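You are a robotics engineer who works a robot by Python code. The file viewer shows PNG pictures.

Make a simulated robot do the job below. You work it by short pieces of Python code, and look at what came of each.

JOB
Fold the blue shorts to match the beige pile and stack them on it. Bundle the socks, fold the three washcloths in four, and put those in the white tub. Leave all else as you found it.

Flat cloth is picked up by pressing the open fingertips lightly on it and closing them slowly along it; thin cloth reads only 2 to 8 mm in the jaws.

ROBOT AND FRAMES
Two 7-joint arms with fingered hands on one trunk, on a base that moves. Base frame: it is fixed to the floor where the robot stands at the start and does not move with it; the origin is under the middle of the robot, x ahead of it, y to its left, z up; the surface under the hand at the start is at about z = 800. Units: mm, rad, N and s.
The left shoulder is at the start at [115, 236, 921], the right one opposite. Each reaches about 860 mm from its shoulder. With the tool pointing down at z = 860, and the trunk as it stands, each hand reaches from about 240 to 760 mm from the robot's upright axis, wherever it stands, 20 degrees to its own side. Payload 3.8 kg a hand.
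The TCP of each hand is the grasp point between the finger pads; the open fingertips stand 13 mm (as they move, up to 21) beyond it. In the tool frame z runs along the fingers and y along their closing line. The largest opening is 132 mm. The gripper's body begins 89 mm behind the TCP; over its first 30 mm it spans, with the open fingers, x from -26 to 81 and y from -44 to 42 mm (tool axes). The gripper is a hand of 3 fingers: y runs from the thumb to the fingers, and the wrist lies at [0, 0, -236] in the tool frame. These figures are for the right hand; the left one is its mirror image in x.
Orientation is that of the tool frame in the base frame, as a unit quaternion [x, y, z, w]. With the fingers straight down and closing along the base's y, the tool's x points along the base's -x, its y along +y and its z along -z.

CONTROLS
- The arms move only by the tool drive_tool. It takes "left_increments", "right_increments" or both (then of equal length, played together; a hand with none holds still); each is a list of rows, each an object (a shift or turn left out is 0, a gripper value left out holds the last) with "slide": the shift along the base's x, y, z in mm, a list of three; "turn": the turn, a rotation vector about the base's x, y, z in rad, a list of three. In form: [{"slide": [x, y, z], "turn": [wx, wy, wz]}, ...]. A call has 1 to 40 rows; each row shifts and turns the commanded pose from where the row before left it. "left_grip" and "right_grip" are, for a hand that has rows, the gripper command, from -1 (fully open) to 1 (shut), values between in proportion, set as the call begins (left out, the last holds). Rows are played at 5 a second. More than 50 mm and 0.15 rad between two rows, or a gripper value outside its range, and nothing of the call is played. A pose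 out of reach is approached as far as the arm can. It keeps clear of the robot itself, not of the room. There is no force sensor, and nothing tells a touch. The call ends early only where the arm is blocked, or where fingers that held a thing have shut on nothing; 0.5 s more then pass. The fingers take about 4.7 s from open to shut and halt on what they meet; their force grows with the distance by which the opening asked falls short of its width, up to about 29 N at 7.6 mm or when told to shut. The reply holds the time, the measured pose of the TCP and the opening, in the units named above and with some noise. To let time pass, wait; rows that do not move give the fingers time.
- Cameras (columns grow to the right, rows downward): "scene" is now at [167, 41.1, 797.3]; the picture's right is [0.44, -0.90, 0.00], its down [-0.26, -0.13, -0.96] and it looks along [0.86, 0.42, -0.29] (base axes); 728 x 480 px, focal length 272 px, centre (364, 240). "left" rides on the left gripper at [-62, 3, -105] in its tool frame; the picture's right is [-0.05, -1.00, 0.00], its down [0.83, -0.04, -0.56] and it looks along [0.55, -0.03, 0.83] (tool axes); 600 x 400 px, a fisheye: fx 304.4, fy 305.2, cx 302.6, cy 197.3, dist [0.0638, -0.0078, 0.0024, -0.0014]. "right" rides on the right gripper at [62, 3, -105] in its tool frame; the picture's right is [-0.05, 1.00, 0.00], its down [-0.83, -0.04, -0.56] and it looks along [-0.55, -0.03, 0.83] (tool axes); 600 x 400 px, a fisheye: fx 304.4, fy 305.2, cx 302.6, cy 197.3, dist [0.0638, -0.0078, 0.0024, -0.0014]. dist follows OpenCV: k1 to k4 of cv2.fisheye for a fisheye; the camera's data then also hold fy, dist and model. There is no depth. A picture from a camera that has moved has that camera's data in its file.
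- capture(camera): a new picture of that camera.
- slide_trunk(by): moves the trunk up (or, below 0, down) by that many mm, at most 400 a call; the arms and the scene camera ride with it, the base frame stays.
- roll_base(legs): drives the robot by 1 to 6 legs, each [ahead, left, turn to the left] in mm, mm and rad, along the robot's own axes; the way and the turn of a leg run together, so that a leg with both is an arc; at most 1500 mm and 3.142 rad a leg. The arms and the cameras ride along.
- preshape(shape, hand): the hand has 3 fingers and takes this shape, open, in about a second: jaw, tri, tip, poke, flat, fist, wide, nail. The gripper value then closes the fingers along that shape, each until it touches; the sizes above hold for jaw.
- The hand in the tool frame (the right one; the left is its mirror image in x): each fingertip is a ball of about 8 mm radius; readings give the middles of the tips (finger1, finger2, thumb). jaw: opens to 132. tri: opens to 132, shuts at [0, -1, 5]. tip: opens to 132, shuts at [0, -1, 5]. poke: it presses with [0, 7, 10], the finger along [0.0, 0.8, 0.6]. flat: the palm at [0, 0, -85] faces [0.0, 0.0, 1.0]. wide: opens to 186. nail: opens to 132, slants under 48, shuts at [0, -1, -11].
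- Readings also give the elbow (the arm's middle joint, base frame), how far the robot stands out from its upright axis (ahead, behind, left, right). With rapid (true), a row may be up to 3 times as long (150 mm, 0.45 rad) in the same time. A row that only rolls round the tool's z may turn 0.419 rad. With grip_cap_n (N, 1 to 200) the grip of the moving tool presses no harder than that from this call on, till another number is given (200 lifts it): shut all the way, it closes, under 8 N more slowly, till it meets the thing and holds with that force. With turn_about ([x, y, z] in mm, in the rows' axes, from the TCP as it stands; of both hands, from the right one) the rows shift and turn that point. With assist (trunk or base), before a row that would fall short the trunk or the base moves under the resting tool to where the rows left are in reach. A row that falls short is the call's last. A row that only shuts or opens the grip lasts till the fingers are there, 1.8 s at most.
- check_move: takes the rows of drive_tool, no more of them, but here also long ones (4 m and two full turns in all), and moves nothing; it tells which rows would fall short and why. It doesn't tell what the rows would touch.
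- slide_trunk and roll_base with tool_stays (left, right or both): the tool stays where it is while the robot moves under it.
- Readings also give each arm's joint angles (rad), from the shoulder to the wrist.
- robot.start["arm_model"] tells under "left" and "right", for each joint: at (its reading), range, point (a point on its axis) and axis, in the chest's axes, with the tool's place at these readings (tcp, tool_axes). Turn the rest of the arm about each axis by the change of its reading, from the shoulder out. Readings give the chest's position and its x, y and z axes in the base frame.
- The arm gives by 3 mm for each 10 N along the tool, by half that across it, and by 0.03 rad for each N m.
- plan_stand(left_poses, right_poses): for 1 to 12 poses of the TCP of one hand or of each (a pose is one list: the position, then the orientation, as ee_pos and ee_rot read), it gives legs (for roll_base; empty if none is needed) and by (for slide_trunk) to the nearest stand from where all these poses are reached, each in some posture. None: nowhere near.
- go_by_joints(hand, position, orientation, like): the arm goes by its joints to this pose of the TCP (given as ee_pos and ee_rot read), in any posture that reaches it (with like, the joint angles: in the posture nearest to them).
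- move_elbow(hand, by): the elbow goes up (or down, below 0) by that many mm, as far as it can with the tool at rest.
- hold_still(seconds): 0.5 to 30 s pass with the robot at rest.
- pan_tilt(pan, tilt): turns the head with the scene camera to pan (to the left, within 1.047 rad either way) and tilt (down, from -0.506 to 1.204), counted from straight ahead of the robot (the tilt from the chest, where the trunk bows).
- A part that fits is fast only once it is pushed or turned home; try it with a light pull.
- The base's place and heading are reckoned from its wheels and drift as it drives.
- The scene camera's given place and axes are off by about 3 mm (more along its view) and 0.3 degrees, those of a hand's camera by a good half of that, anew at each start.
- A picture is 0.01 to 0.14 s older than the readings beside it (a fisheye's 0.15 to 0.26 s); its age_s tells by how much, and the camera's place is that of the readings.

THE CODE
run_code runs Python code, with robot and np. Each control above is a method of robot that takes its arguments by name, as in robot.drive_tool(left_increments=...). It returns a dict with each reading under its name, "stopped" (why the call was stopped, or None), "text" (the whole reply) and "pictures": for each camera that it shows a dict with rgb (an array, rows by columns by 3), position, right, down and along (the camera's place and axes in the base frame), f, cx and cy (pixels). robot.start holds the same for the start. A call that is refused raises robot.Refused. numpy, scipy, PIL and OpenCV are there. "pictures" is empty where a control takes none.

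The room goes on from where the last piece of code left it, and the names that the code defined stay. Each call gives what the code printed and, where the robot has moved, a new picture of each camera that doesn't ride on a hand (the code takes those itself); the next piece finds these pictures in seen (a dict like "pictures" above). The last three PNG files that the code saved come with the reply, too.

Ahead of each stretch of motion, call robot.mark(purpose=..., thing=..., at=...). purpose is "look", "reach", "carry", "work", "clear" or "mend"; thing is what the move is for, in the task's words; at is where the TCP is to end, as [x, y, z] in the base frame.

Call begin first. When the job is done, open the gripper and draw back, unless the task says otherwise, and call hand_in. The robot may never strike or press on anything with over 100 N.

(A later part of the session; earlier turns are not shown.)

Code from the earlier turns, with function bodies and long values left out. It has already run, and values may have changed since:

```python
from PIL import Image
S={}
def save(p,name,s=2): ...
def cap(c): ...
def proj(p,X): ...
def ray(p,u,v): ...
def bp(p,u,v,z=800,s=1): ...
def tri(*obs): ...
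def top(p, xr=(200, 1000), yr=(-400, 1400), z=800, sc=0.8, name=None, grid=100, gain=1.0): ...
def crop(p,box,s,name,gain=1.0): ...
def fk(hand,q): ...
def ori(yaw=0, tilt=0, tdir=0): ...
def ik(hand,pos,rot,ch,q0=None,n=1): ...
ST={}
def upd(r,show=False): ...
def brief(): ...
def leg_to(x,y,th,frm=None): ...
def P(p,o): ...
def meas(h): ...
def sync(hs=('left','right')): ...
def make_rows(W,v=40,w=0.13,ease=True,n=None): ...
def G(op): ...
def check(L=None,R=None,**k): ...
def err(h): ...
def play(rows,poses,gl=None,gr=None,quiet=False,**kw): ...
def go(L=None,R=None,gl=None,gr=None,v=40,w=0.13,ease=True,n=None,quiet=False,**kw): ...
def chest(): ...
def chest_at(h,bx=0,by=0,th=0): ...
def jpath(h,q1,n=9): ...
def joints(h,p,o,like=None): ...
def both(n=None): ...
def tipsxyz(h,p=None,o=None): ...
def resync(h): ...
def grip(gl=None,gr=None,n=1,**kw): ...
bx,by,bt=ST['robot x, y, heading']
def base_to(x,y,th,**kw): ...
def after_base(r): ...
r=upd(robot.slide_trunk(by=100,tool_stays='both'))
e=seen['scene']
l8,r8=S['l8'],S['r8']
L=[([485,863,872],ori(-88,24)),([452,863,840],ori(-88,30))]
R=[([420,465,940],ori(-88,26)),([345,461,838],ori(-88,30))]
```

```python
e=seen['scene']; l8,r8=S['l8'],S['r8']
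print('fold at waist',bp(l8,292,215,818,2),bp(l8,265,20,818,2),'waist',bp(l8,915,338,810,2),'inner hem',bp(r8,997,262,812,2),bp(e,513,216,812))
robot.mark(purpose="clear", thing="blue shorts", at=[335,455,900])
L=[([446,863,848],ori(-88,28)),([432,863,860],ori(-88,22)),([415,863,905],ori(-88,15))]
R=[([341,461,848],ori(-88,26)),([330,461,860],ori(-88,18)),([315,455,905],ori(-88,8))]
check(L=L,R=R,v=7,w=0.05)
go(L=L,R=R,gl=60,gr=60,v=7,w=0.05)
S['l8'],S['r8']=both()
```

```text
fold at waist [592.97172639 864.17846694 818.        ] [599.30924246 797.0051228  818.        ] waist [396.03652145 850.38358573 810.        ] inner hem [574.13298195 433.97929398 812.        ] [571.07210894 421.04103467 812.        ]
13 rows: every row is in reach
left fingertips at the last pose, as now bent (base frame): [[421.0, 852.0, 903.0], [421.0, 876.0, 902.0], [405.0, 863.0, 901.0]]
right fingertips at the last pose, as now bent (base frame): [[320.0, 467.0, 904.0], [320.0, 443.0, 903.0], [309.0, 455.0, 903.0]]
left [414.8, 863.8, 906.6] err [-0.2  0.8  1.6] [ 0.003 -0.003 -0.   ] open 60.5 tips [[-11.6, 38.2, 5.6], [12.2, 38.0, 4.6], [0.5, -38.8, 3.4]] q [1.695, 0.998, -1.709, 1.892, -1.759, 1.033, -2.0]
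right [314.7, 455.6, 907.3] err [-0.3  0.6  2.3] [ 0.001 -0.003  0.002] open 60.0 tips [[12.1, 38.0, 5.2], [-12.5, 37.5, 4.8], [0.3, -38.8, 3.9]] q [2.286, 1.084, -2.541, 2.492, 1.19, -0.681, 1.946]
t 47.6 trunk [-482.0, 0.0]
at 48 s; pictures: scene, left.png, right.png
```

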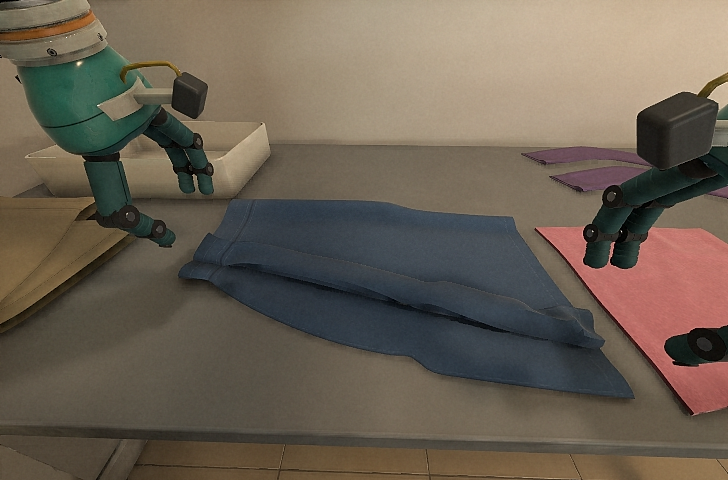

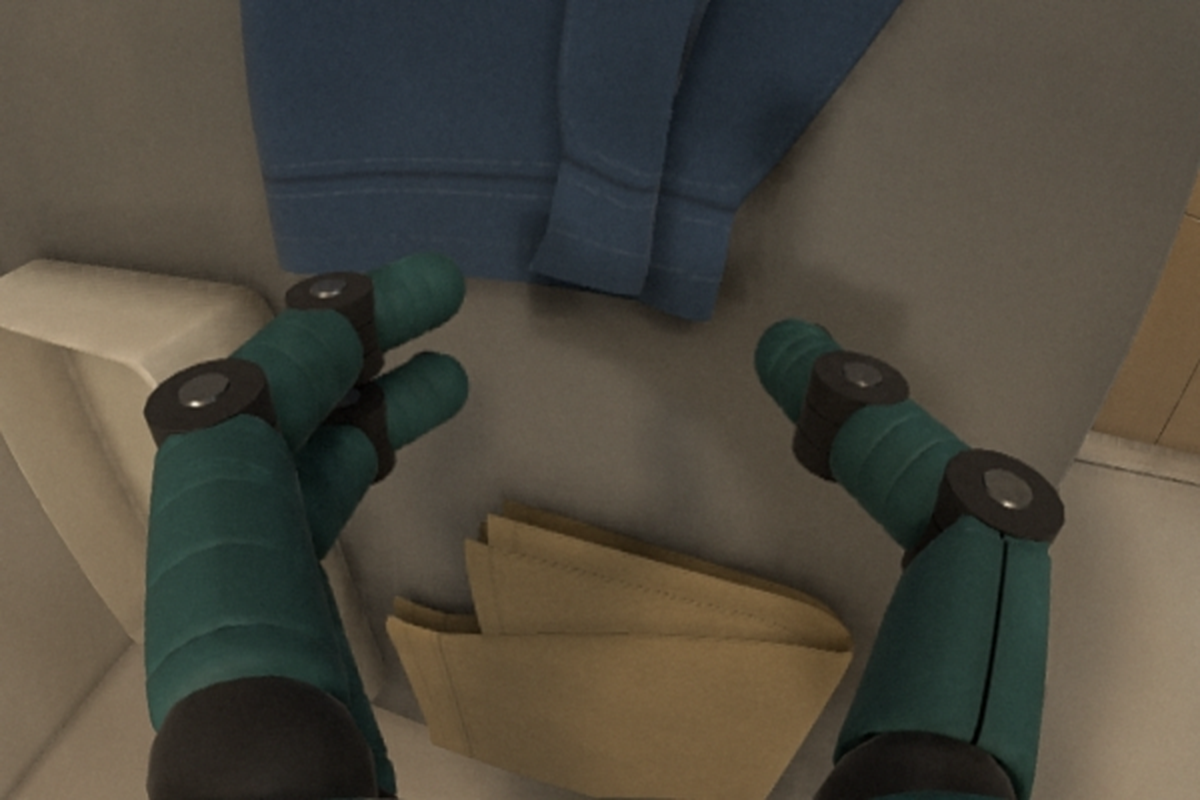

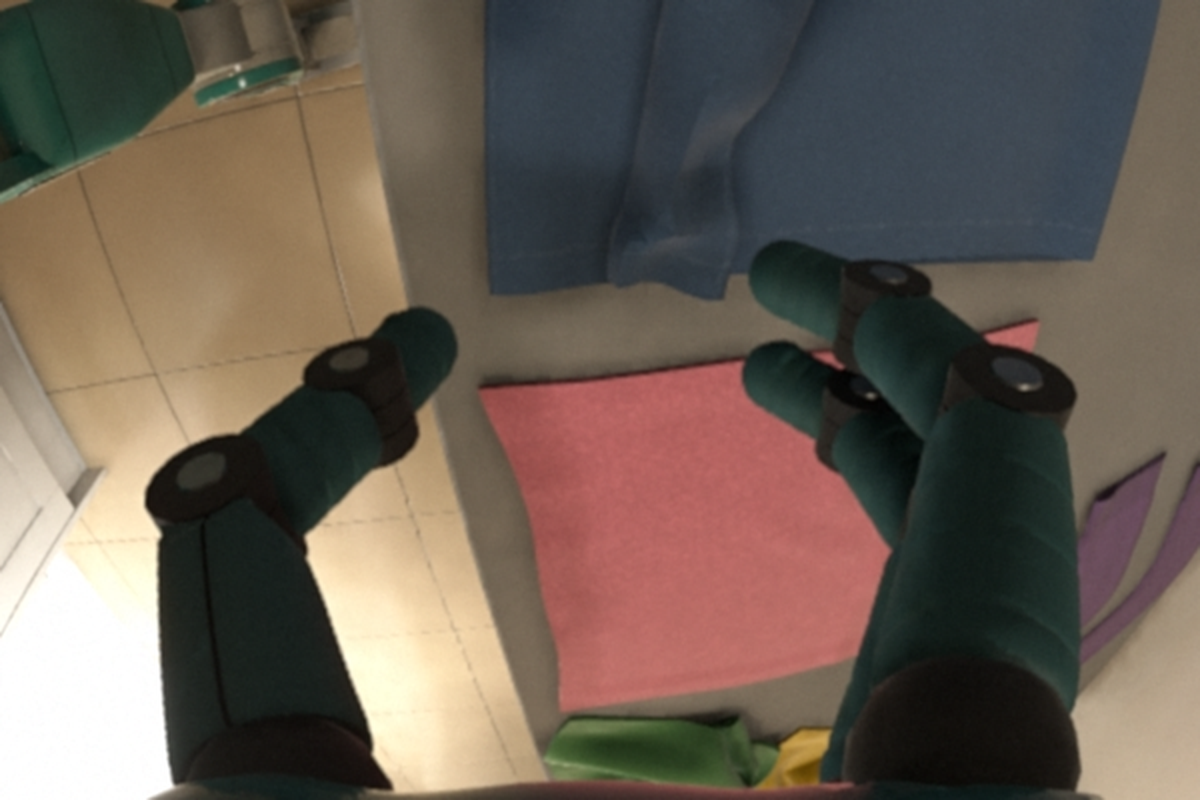

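```python
e=seen['scene']; l8,r8=S['l8'],S['r8']
crop(e,(160,180,660,420),3,'t1',1.7)
top(l8,xr=(340,640),yr=(740,940),z=818,sc=3,grid=20,name='t2',gain=1.9)
top(r8,xr=(240,540),yr=(380,580),z=818,sc=3,grid=20,name='t3',gain=1.7)
print(tri((e,208,233),(l8,531,268,2)),tri((e,192,260),(l8,641,295,2)),tri((e,590,309),(r8,724,298,2)),tri((e,605,347),(r8,610,283,2)))
for uv in [(240,243),(300,253),(380,267),(440,283),(500,293),(530,303)]: print(bp(e,*uv,820).round())
for uv in [(240,263),(300,273),(380,296),(440,309),(500,326),(550,338)]: print(bp(e,*uv,816).round())
```

```text
(array([455.9, 878. , 838.7]), [2.5, 2.5]) (array([423.2, 890.1, 817.1]), [2.5, 2.5]) (array([361.6, 429.9, 833. ]), [3.3, 3.3]) (array([324.4, 433.5, 823.6]), [3.5, 3.5])
[459. 842. 820.]
[443. 752. 820.]
[422. 643. 820.]
[399. 571. 820.]
[388. 504. 820.]
[375. 476. 820.]
[422. 827. 816.]
[409. 743. 816.]
[378. 642. 816.]
[363. 575. 816.]
[345. 517. 816.]
[334. 472. 816.]
at 48 s; pictures: t1.png, t2.png, t3.png
```

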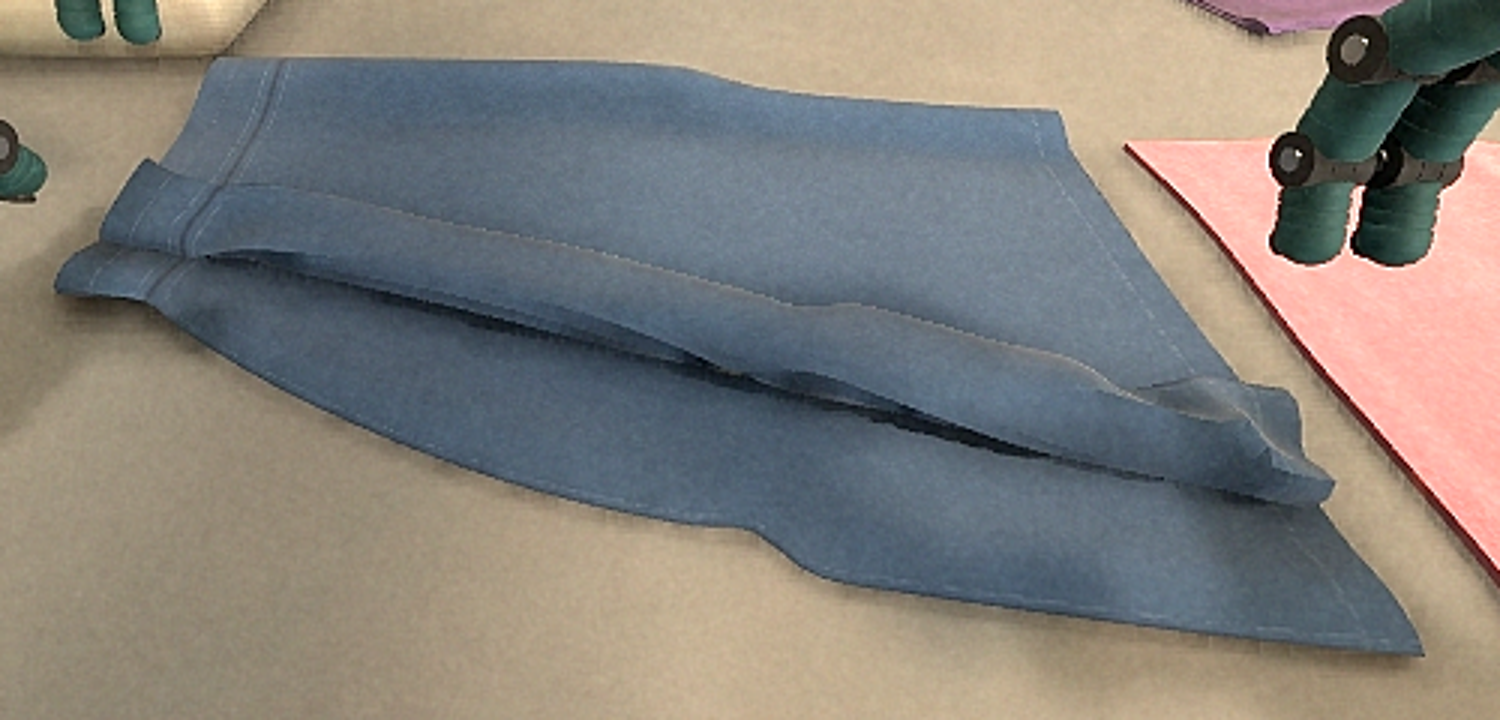

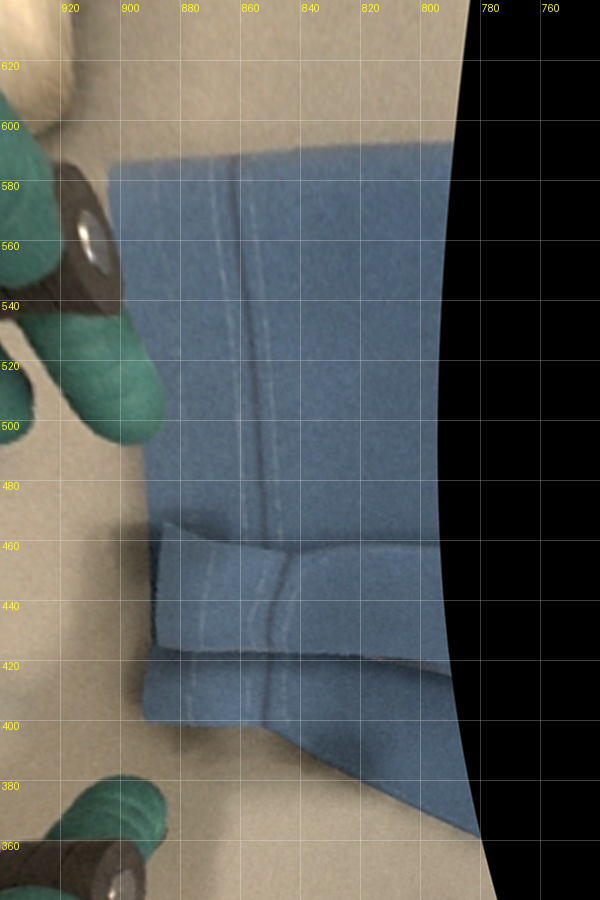

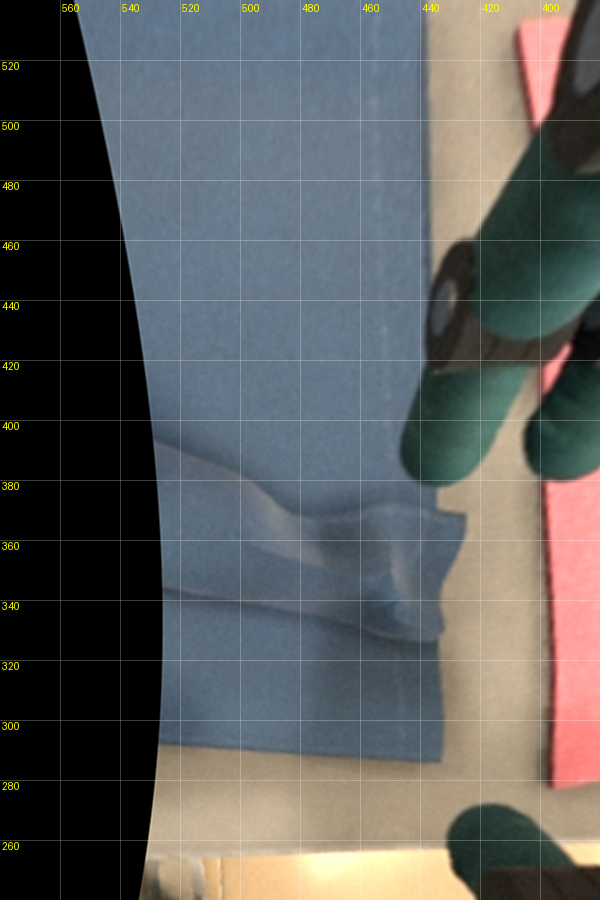

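```python
robot.mark(purpose="mend", thing="blue shorts, smooth the turned-back edge", at=[330,815,832])
oS=ori(-90,-8)
L=[([448,820,880],oS),([448,812,834],oS),([425,812,831],oS),([335,815,831],oS),([318,815,850],oS)]
R=[([368,495,880],oS),([368,500,834],oS),([345,500,831],oS),([250,500,831],oS),([238,495,850],oS)]
r=check(L=L,R=R,v=16,w=0.1)
```

```text
19 rows: every row is in reach
left fingertips at the last pose, as now bent (base frame): [[355.0, 804.0, 841.0], [355.0, 828.0, 842.0], [279.0, 816.0, 853.0]]
right fingertips at the last pose, as now bent (base frame): [[275.0, 507.0, 842.0], [275.0, 483.0, 842.0], [199.0, 495.0, 854.0]]
at 48 s; pictures: scene
```

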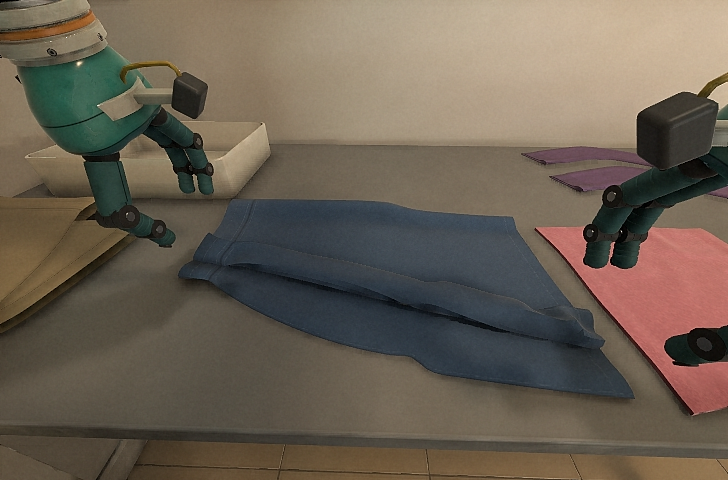

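```python
sync()
go(L=L[:3]+[([365,814,831],oS)],R=R[:3]+[([285,500,831],oS)],v=16,w=0.1)
S['l8'],S['r8']=both()
```

```text
left [364.8, 814.1, 831.3] err [-0.2  0.1  0.3] [ 0.001  0.003 -0.   ] open 60.5 tips [[-11.6, 38.2, 5.6], [11.8, 39.2, 4.3], [0.5, -38.8, 3.4]] q [1.611, 0.73, -1.737, 1.614, -1.414, 1.182, -2.213]
right [285.2, 498.7, 831.4] err [ 0.2 -1.3  0.4] [-0.003 -0.001  0.   ] open 60.5 tips [[12.1, 38.0, 5.2], [-12.5, 37.5, 4.8], [0.3, -38.8, 3.9]] q [1.815, 1.007, -2.152, 2.253, 1.491, -0.805, 1.705]
t 51.2 trunk [-482.0, 0.0]
at 52 s; pictures: scene, left.png, right.png
```

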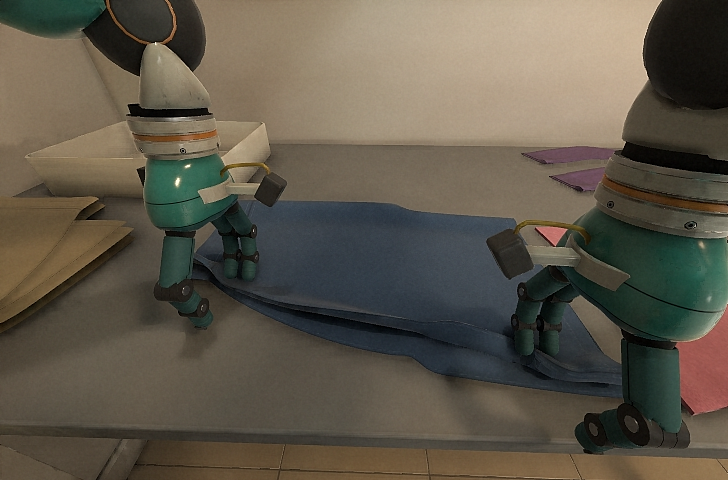

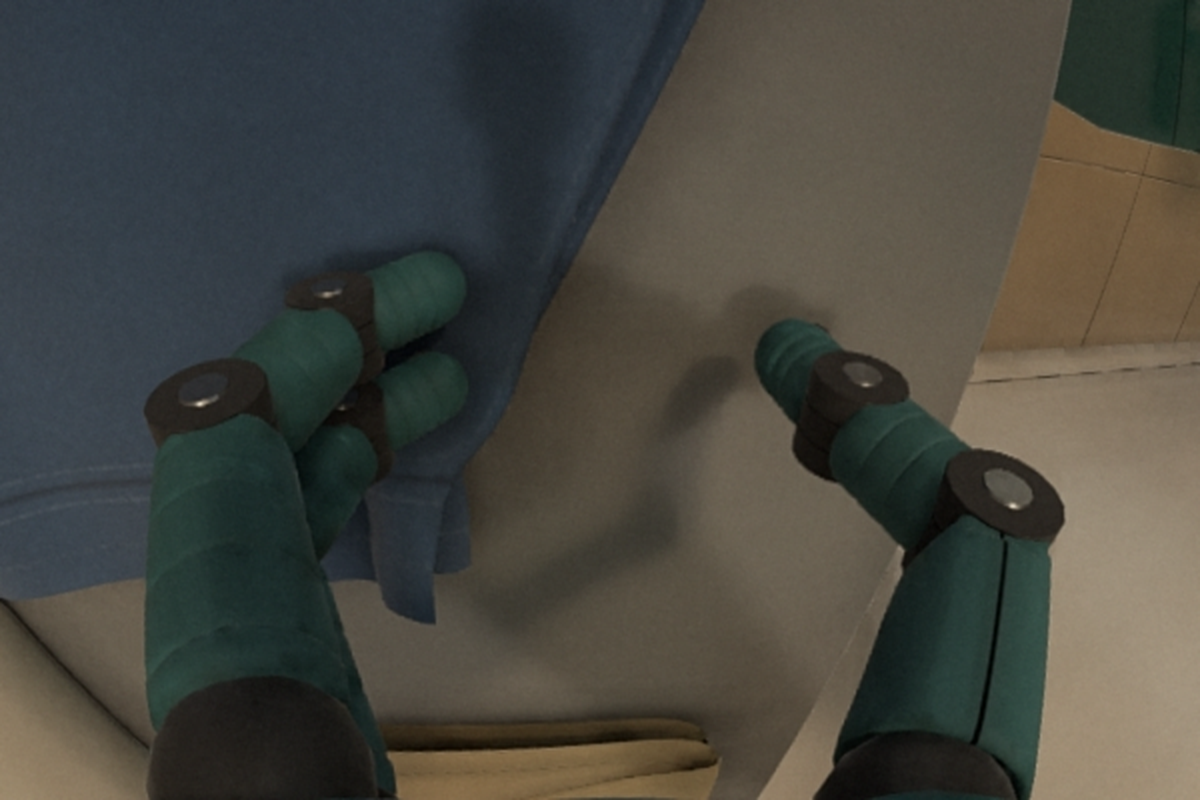

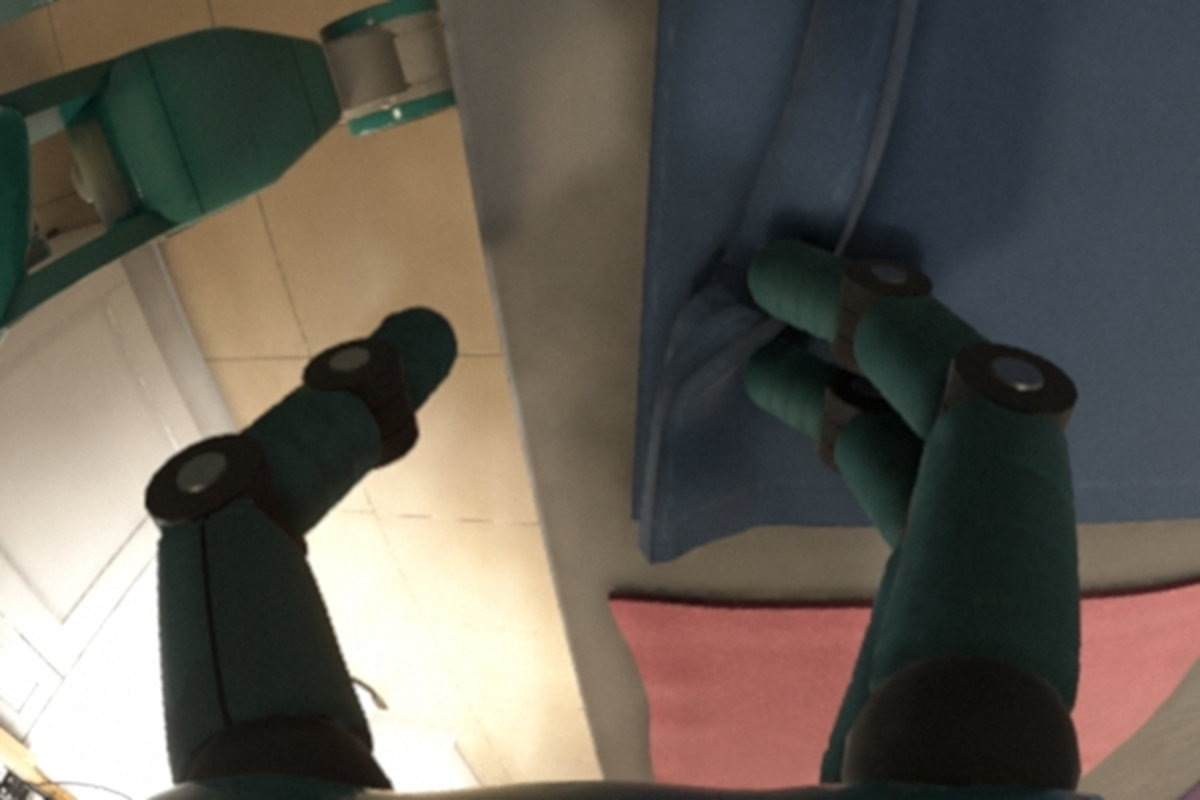

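```python
go(L=[([325,812,831],oS),([310,812,865],oS)],R=[([243,503,831],oS),([235,500,865],oS)],v=12,w=0.1)
S['l8'],S['r8']=both()
```

```text
left [309.3, 812.3, 865.3] err [-0.7  0.3  0.3] [ 0.003  0.002 -0.002] open 60.5 tips [[-11.6, 38.2, 5.6], [11.8, 39.2, 4.3], [0.5, -38.8, 3.4]] q [1.667, 0.853, -1.731, 1.897, -1.445, 1.185, -2.046]
right [235.1, 499.5, 865.6] err [ 0.1 -0.5  0.6] [-0.003 -0.001 -0.001] open 60.0 tips [[12.1, 37.1, 4.7], [-12.5, 37.5, 4.8], [0.3, -38.8, 3.9]] q [1.885, 1.033, -2.131, 2.452, 1.426, -0.848, 1.902]
t 53.8 trunk [-482.0, 0.0]
at 54 s; pictures: scene, left.png, right.png
```

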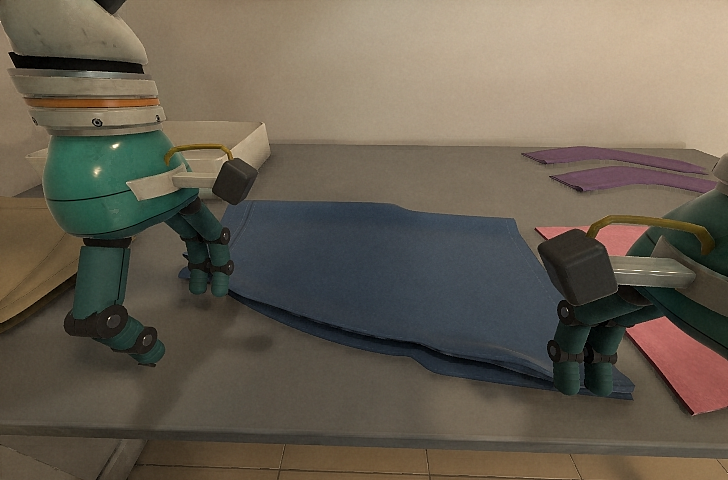

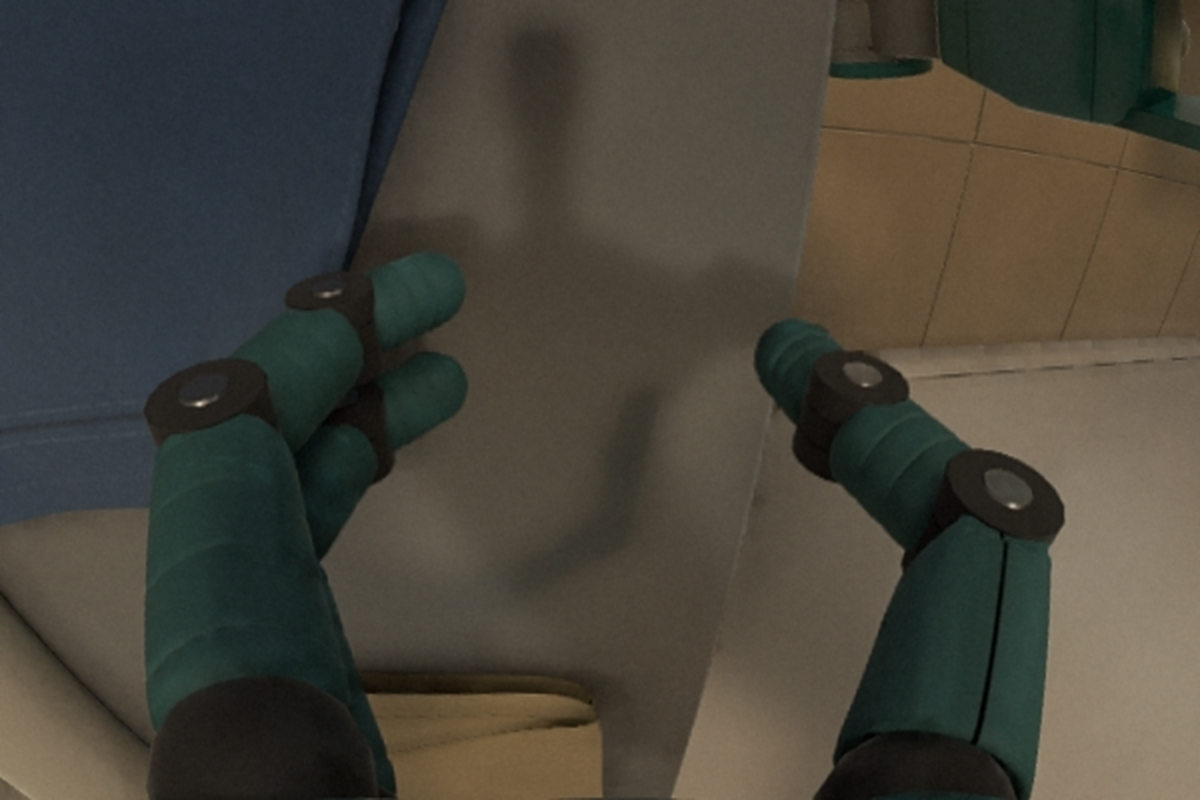

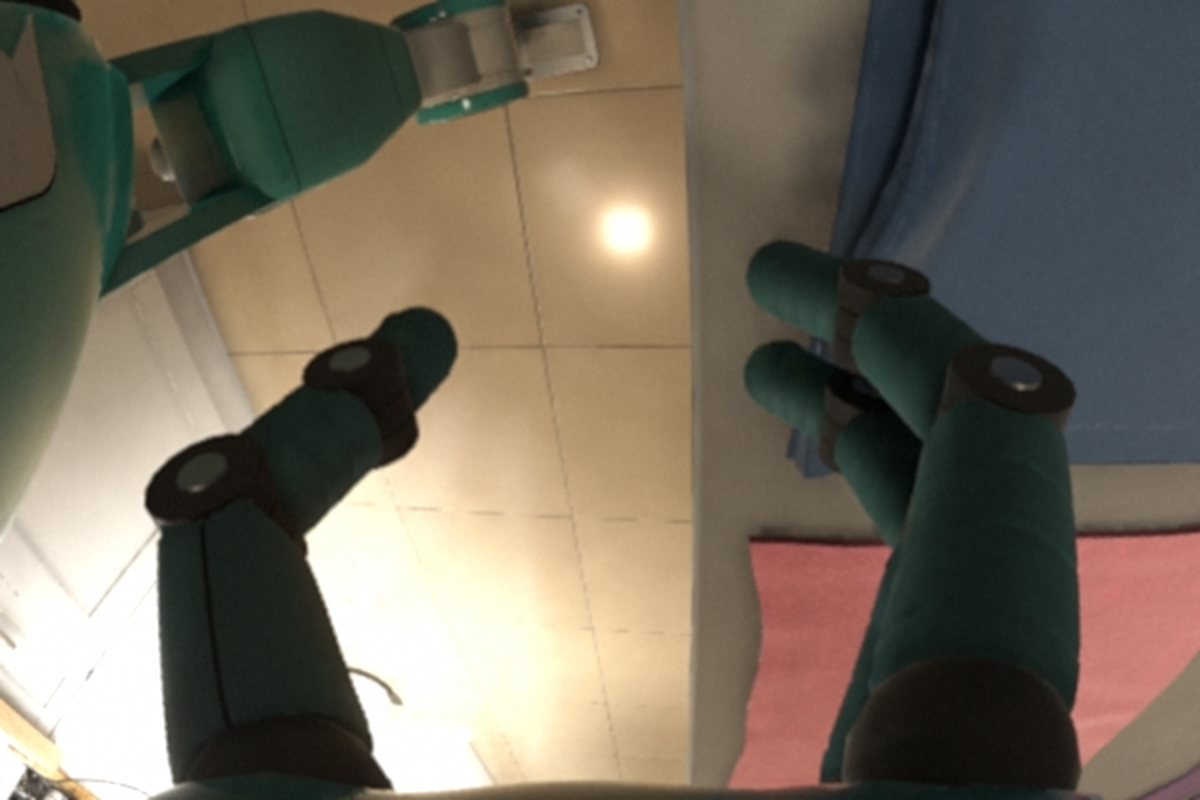

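```python
def pose_info(h,p,o,ch,q0):
    e,q=ik(h,p,o,ch,q0); c,C=ch; _,_,Pp,_=fk(h,q)
    print(h,p,'e',round(e),'q',q.round(2),'elbow',(c+C@Pp[3]).round(),'wrist',(c+C@Pp[5]).round(),'d',round(np.linalg.norm(Pp[5]-Pp[1]))); return q
qL=[1.667, 0.853, -1.731, 1.4, -1.445, 1.185, -1.0]; qR=[1.8, 1.0, -1.7, 1.8, 1.5, -1.2, 0.3]
ch=chest_at(260,10,610,-0.48)
pose_info('left',[545,450,818],ori(3,6,90),ch,qL); pose_info('left',[545,468,818],ori(3,16,90),ch,qL); pose_info('right',[322,445,818],ori(3,6,90),ch,qR)
pose_info('left',[540,560,960],ori(3,0,90),ch,qL); pose_info('right',[315,550,960],ori(3,0,90),ch,qR)
ch=chest_at(260,10,770,-0.48)
pose_info('left',[525,850,835],ori(3,-15,90),ch,qL); pose_info('right',[300,840,835],ori(3,-15,90),ch,qR)
pose_info('left',[535,640,825],ori(3,20,90),ch,qL); pose_info('right',[360,635,825],ori(3,20,90),ch,qR)
e=seen['scene']
top(e,xr=(200,700),yr=(300,1000),z=812,sc=1.6,grid=50,name='t1',gain=1.5)
```

```text
left [545, 450, 818] e 0 q [ 1.6   0.46 -1.75  0.98 -1.35  1.24 -0.24] elbow [ 436.  678. 1170.] wrist [ 545.  425. 1053.] d 575
left [545, 468, 818] e 0 q [ 1.6   0.35 -1.79  0.82 -1.35  1.41 -0.28] elbow [ 421.  650. 1160.] wrist [ 545.  403. 1045.] d 592
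right [322, 445, 818] e 0 q [ 1.61  0.58 -1.72  1.83  1.49 -1.03 -0.52] elbow [ 180.  192. 1185.] wrist [ 322.  420. 1053.] d 426
left [540, 560, 960] e 0 q [ 1.82  1.03 -1.75  1.62 -1.29  1.24 -0.16] elbow [ 453.  832. 1284.] wrist [ 540.  560. 1196.] d 470
right [315, 550, 960] e 0 q [ 1.9   0.38 -1.49  1.84  1.73 -1.31 -0.29] elbow [ 220.  276. 1267.] wrist [ 315.  550. 1196.] d 423
left [525, 850, 835] e 0 q [ 1.46  1.42 -1.81  1.9  -1.47  0.72 -0.36] elbow [ 418. 1133. 1233.] wrist [ 525.  911. 1063.] d 410
right [300, 840, 835] e 0 q [ 1.84 -0.3  -1.64  1.27  1.61 -1.44 -0.17] elbow [ 235.  632. 1176.] wrist [ 300.  901. 1063.] d 534
left [535, 640, 825] e 0 q [ 1.62  0.36 -1.81  0.87 -1.35  1.46 -0.24] elbow [ 421.  809. 1166.] wrist [ 535.  559. 1047.] d 588
right [360, 635, 825] e 0 q [ 1.47  0.57 -1.56  1.66  1.66 -0.98 -0.8 ] elbow [ 170.  346. 1146.] wrist [ 360.  554. 1047.] d 463
at 54 s; pictures: t1.png
```

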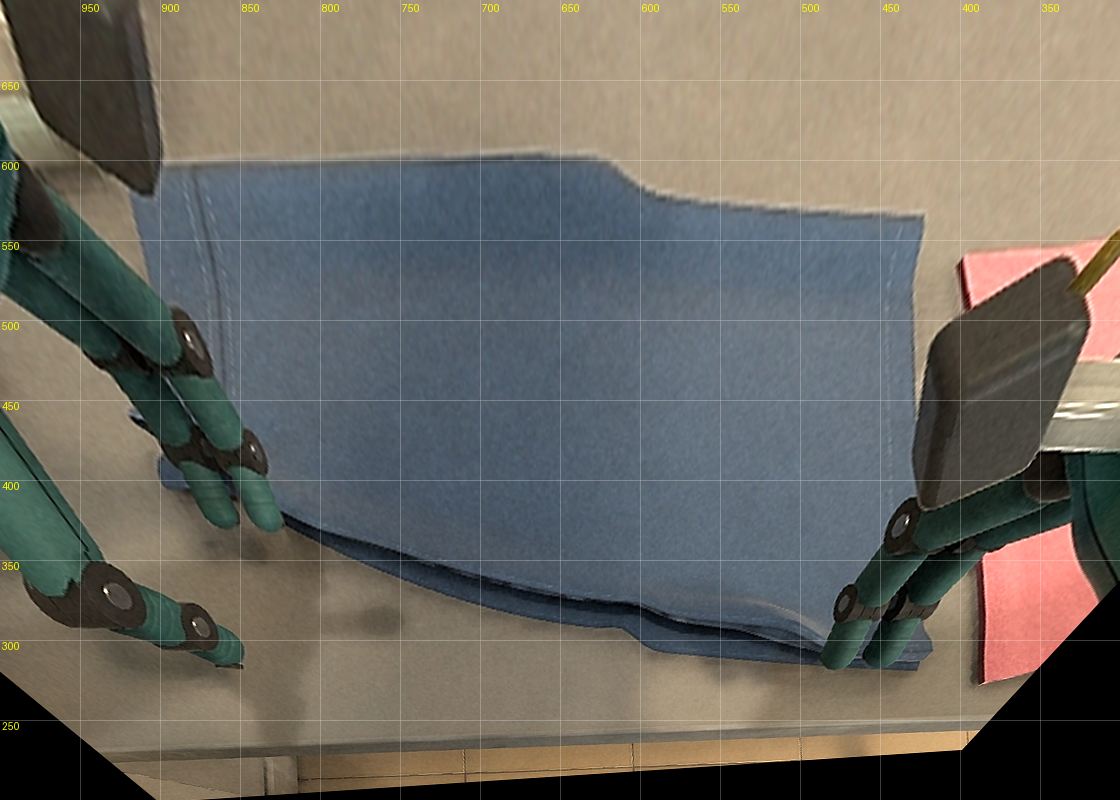

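```python
robot.mark(purpose="reach", thing="blue shorts, hems", at=[535,452,880])
base_to(10,610,-0.48)
upd(robot.pan_tilt(pan=0.4,tilt=0.75))
oH=ori(3,6,90)
L=[([470,500,900],ori(-60,0)),([535,452,880],oH)]
R=[([240,390,900],ori(-60,0)),([322,445,880],oH)]
r=check(L=L,R=R,w=0.14)
```

```text
left [394.1, 547.9, 865.2] [0.901, 0.429, -0.029, -0.065] open 60.5 q [1.667, 0.85, -1.731, 1.894, -1.443, 1.187, -2.046] elbow [461.2, 792.0, 1228.9]
right [139.2, 352.0, 865.2] [0.9, 0.429, -0.031, -0.062] open 60.0 q [1.883, 1.033, -2.133, 2.452, 1.424, -0.848, 1.904] elbow [83.9, 118.1, 1292.1]
t 56.1 base [10.1, 607.7, -0.47] trunk [-482.0, 0.0]
19 rows: every row is in reach
left fingertips at the last pose, as now bent (base frame): [[545.0, 491.0, 878.0], [521.0, 490.0, 879.0], [537.0, 414.0, 872.0]]
right fingertips at the last pose, as now bent (base frame): [[308.0, 482.0, 879.0], [332.0, 484.0, 879.0], [324.0, 407.0, 872.0]]
at 57 s; pictures: scene
```

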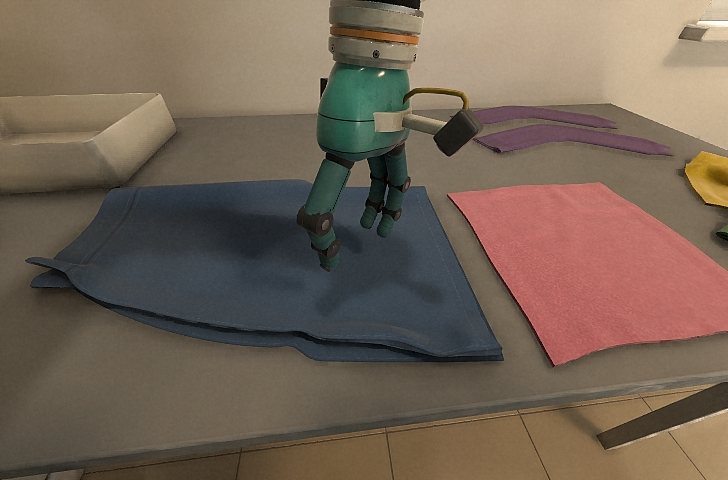

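```python
S['f']=seen['scene']
go(L=L,R=R,gl=36,gr=36,w=0.14)
l9,r9=both()
top(l9,xr=(440,640),yr=(360,540),z=809,sc=3,grid=20,name='t1',gain=1.7)
top(r9,xr=(230,430),yr=(360,540),z=809,sc=3,grid=20,name='t2',gain=1.7)
def join(names,out):
    ims=[Image.open(n+'.png') for n in names]; W=sum(i.width for i in ims); H=max(i.height for i in ims); J=Image.new('RGB',(W,H)); x=0
    for i in ims: J.paste(i,(x,0)); x+=i.width
    J.save(out+'.png')
join(['t1','t2'],'j')
import os; os.remove('t1.png'); os.remove('t2.png')
```

```text
left [534.4, 451.7, 880.1] err [-0.6 -0.3  0.1] [ 0.001  0.001 -0.002] open 35.5 tips [[-12.5, 25.9, 6.0], [12.2, 26.5, 6.0], [-0.6, -27.2, 3.9]] q [1.742, 0.534, -1.791, 1.126, -1.262, 1.278, -0.188]
right [321.5, 444.8, 879.9] err [-0.5 -0.2 -0.1] [ 0.004 -0.005  0.001] open 35.3 tips [[11.7, 25.4, 4.4], [-11.7, 25.6, 5.9], [0.3, -26.9, 4.4]] q [1.876, 0.63, -1.85, 1.92, 1.714, -0.911, -0.529]
t 61.8 trunk [-482.0, 0.0]
at 62 s; pictures: scene, left.png, right.png, j.png
```

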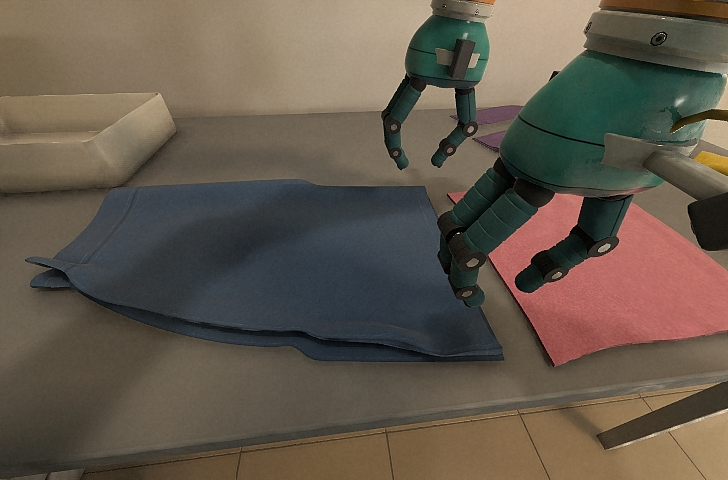

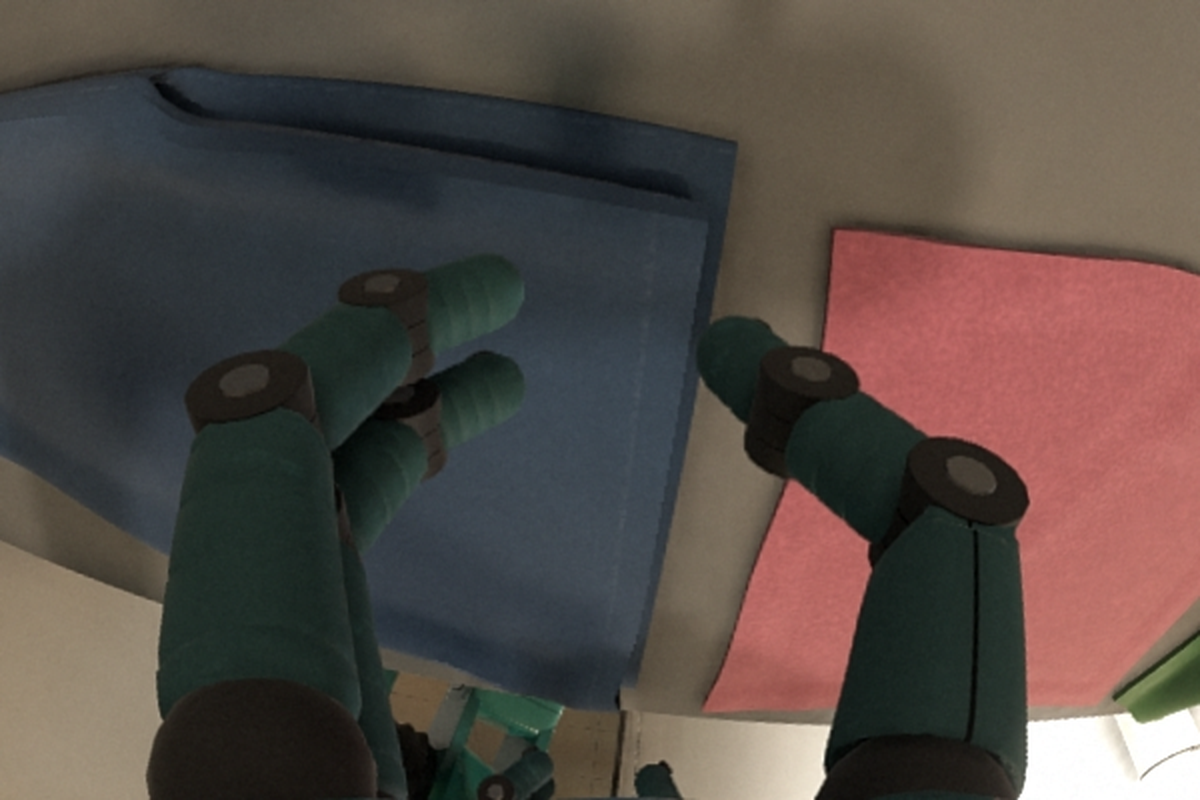

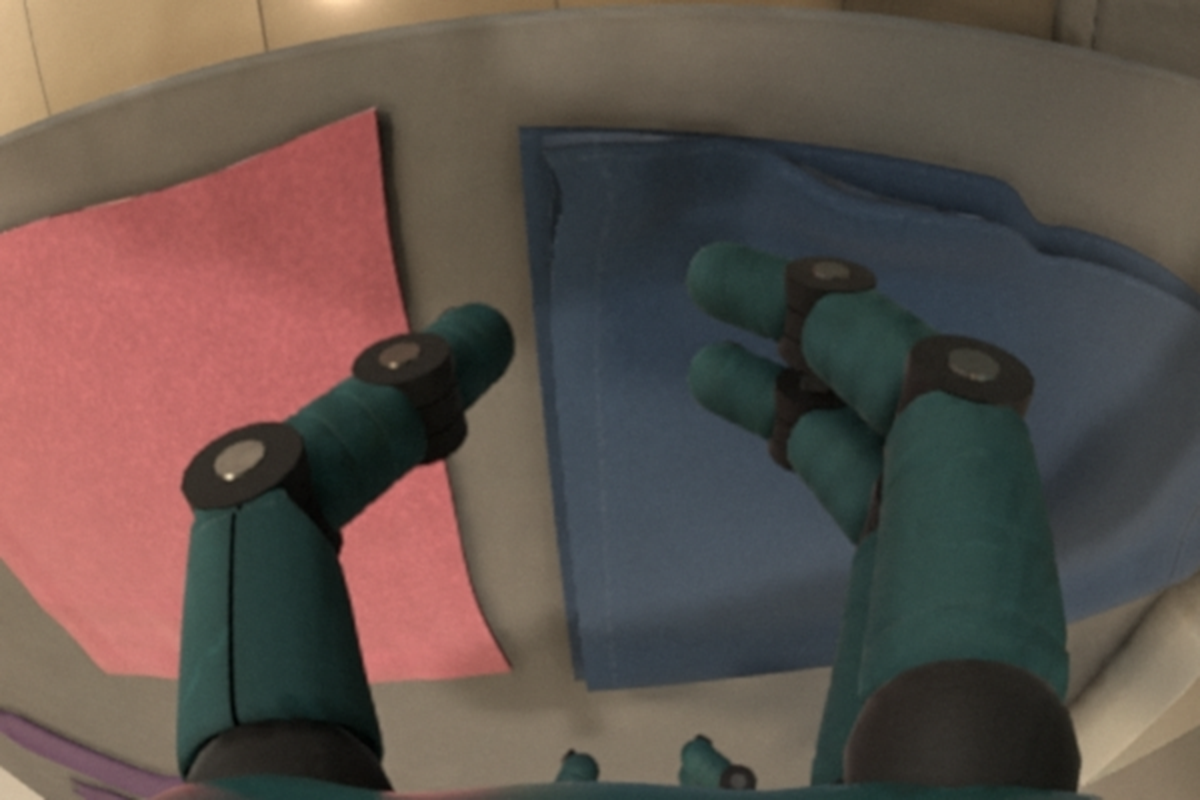

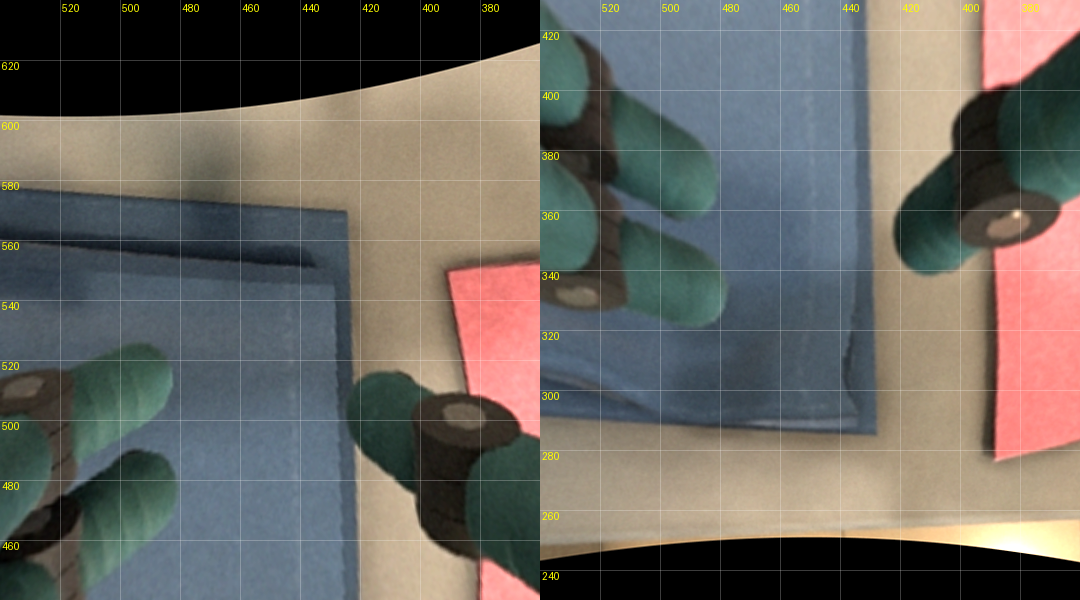

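```python
robot.mark(purpose="reach", thing="blue shorts, hems", at=[528,439,818])
go(L=[([529,439,840],None),([529,439,818],None)],R=[([319,444,840],None),([319,444,818],None)],v=12)
l9,r9=both()
```

```text
left [528.0, 438.1, 819.8] err [-1.  -0.9  1.8] [-0.001  0.001 -0.002] open 35.5 tips [[-12.5, 25.9, 6.0], [12.2, 26.5, 6.0], [-0.6, -27.2, 3.9]] q [1.642, 0.419, -1.808, 0.993, -1.299, 1.216, -0.206]
right [319.3, 443.3, 820.1] err [ 0.3 -0.7  2.1] [ 0.002 -0.007 -0.003] open 35.8 tips [[11.7, 25.4, 4.4], [-11.7, 25.6, 5.9], [0.3, -26.9, 4.4]] q [1.78, 0.555, -1.925, 1.857, 1.595, -0.831, -0.485]
t 63.7 trunk [-482.0, 0.0]
at 64 s; pictures: scene, left.png, right.png
```

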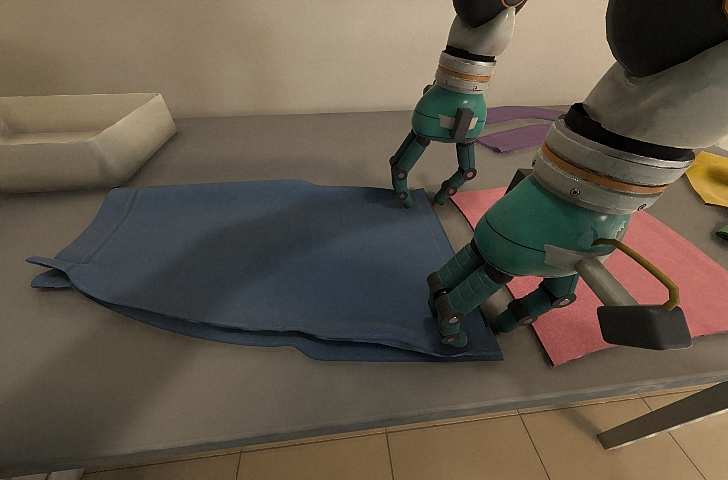

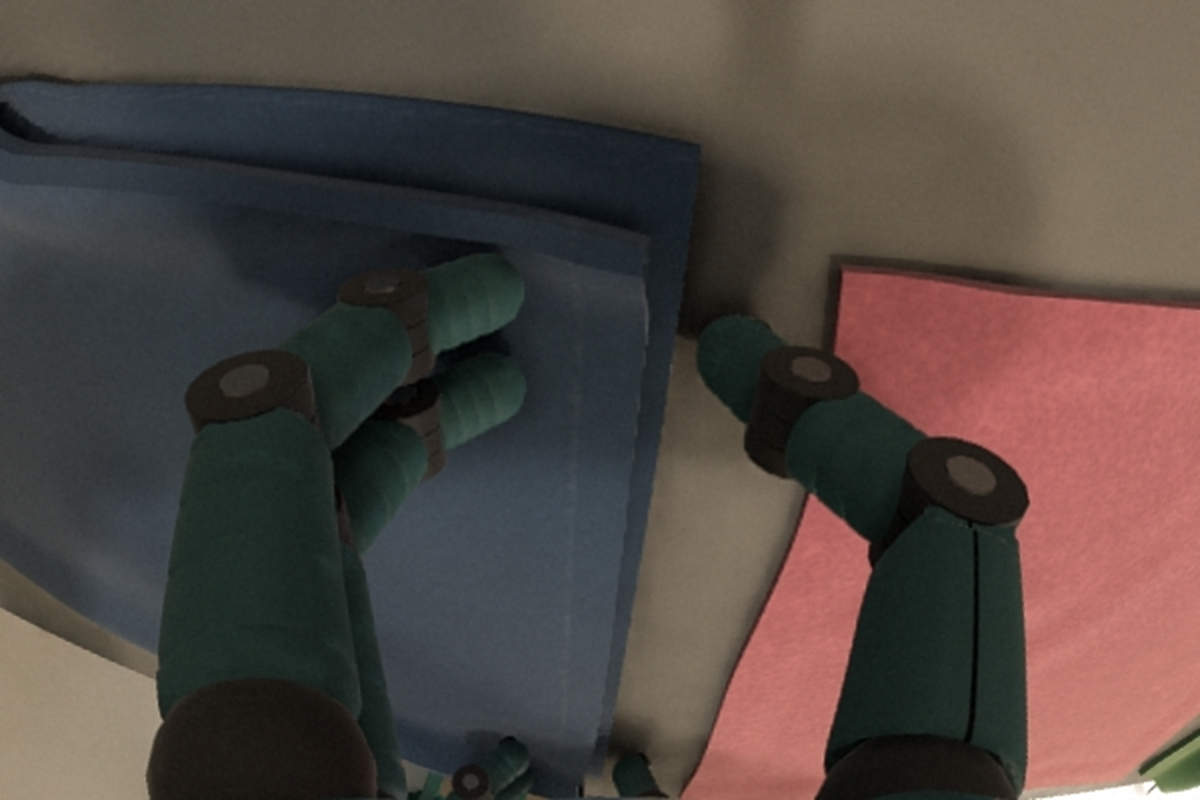

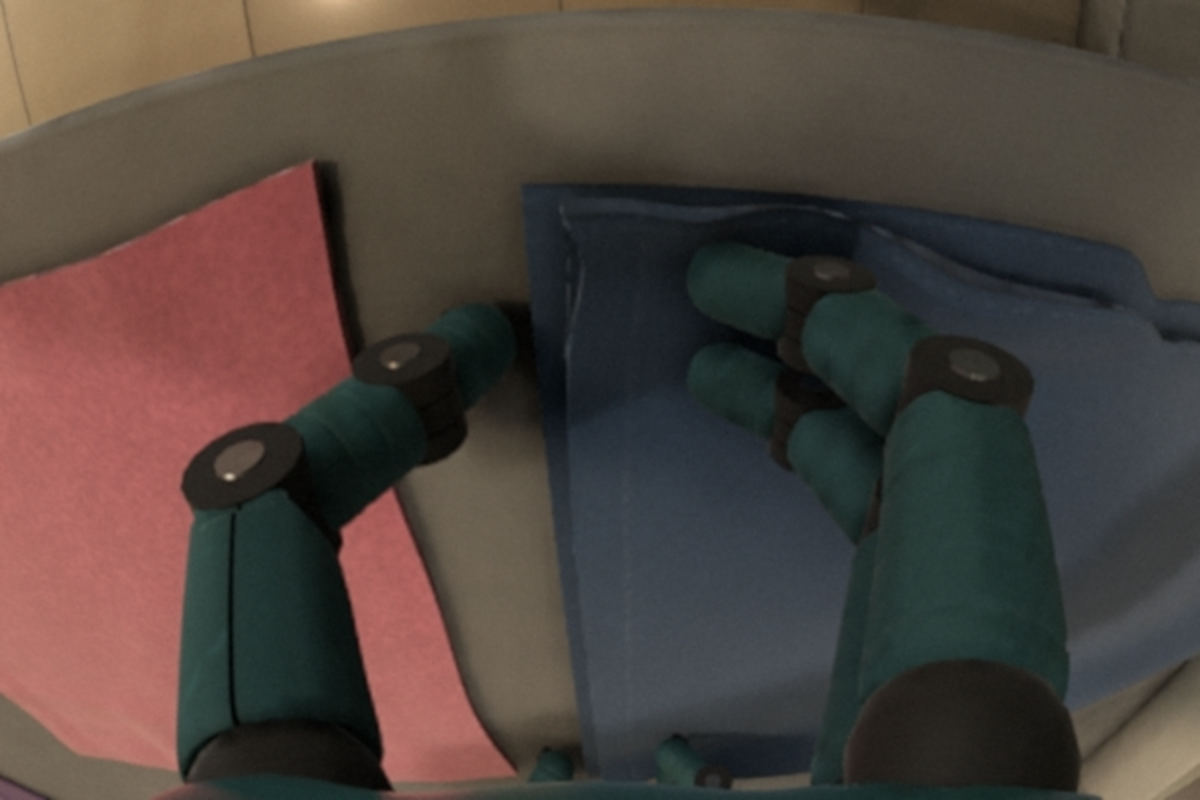

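```python
robot.mark(purpose="work", thing="blue shorts, pinch both hems", at=[528,455,818])
oH2=ori(3,15,93)
go(L=[([528,455,818],oH2)],R=[([318,460,818],oH2)],gl=0,gr=0,n=7,ease=False,quiet=True)
grip(0,0)
l9,r9=both()
```

```text
left [526.7, 453.7, 820.6] err [-1.3 -1.3  2.6] [-0.003 -0.001 -0.002] open 1.9 [[-11.4, 2.8, 3.8], [12.1, 3.6, 3.6], [0.1, -11.1, 2.9]]
right [319.0, 459.6, 820.7] err [ 1.  -0.4  2.7] [ 0.001 -0.005 -0.001] open 0.0 [[11.8, 2.2, 3.4], [-11.7, 2.9, 5.0], [0.1, -8.9, 2.9]]
t 66.2
at 66 s; pictures: scene, left.png, right.png
```

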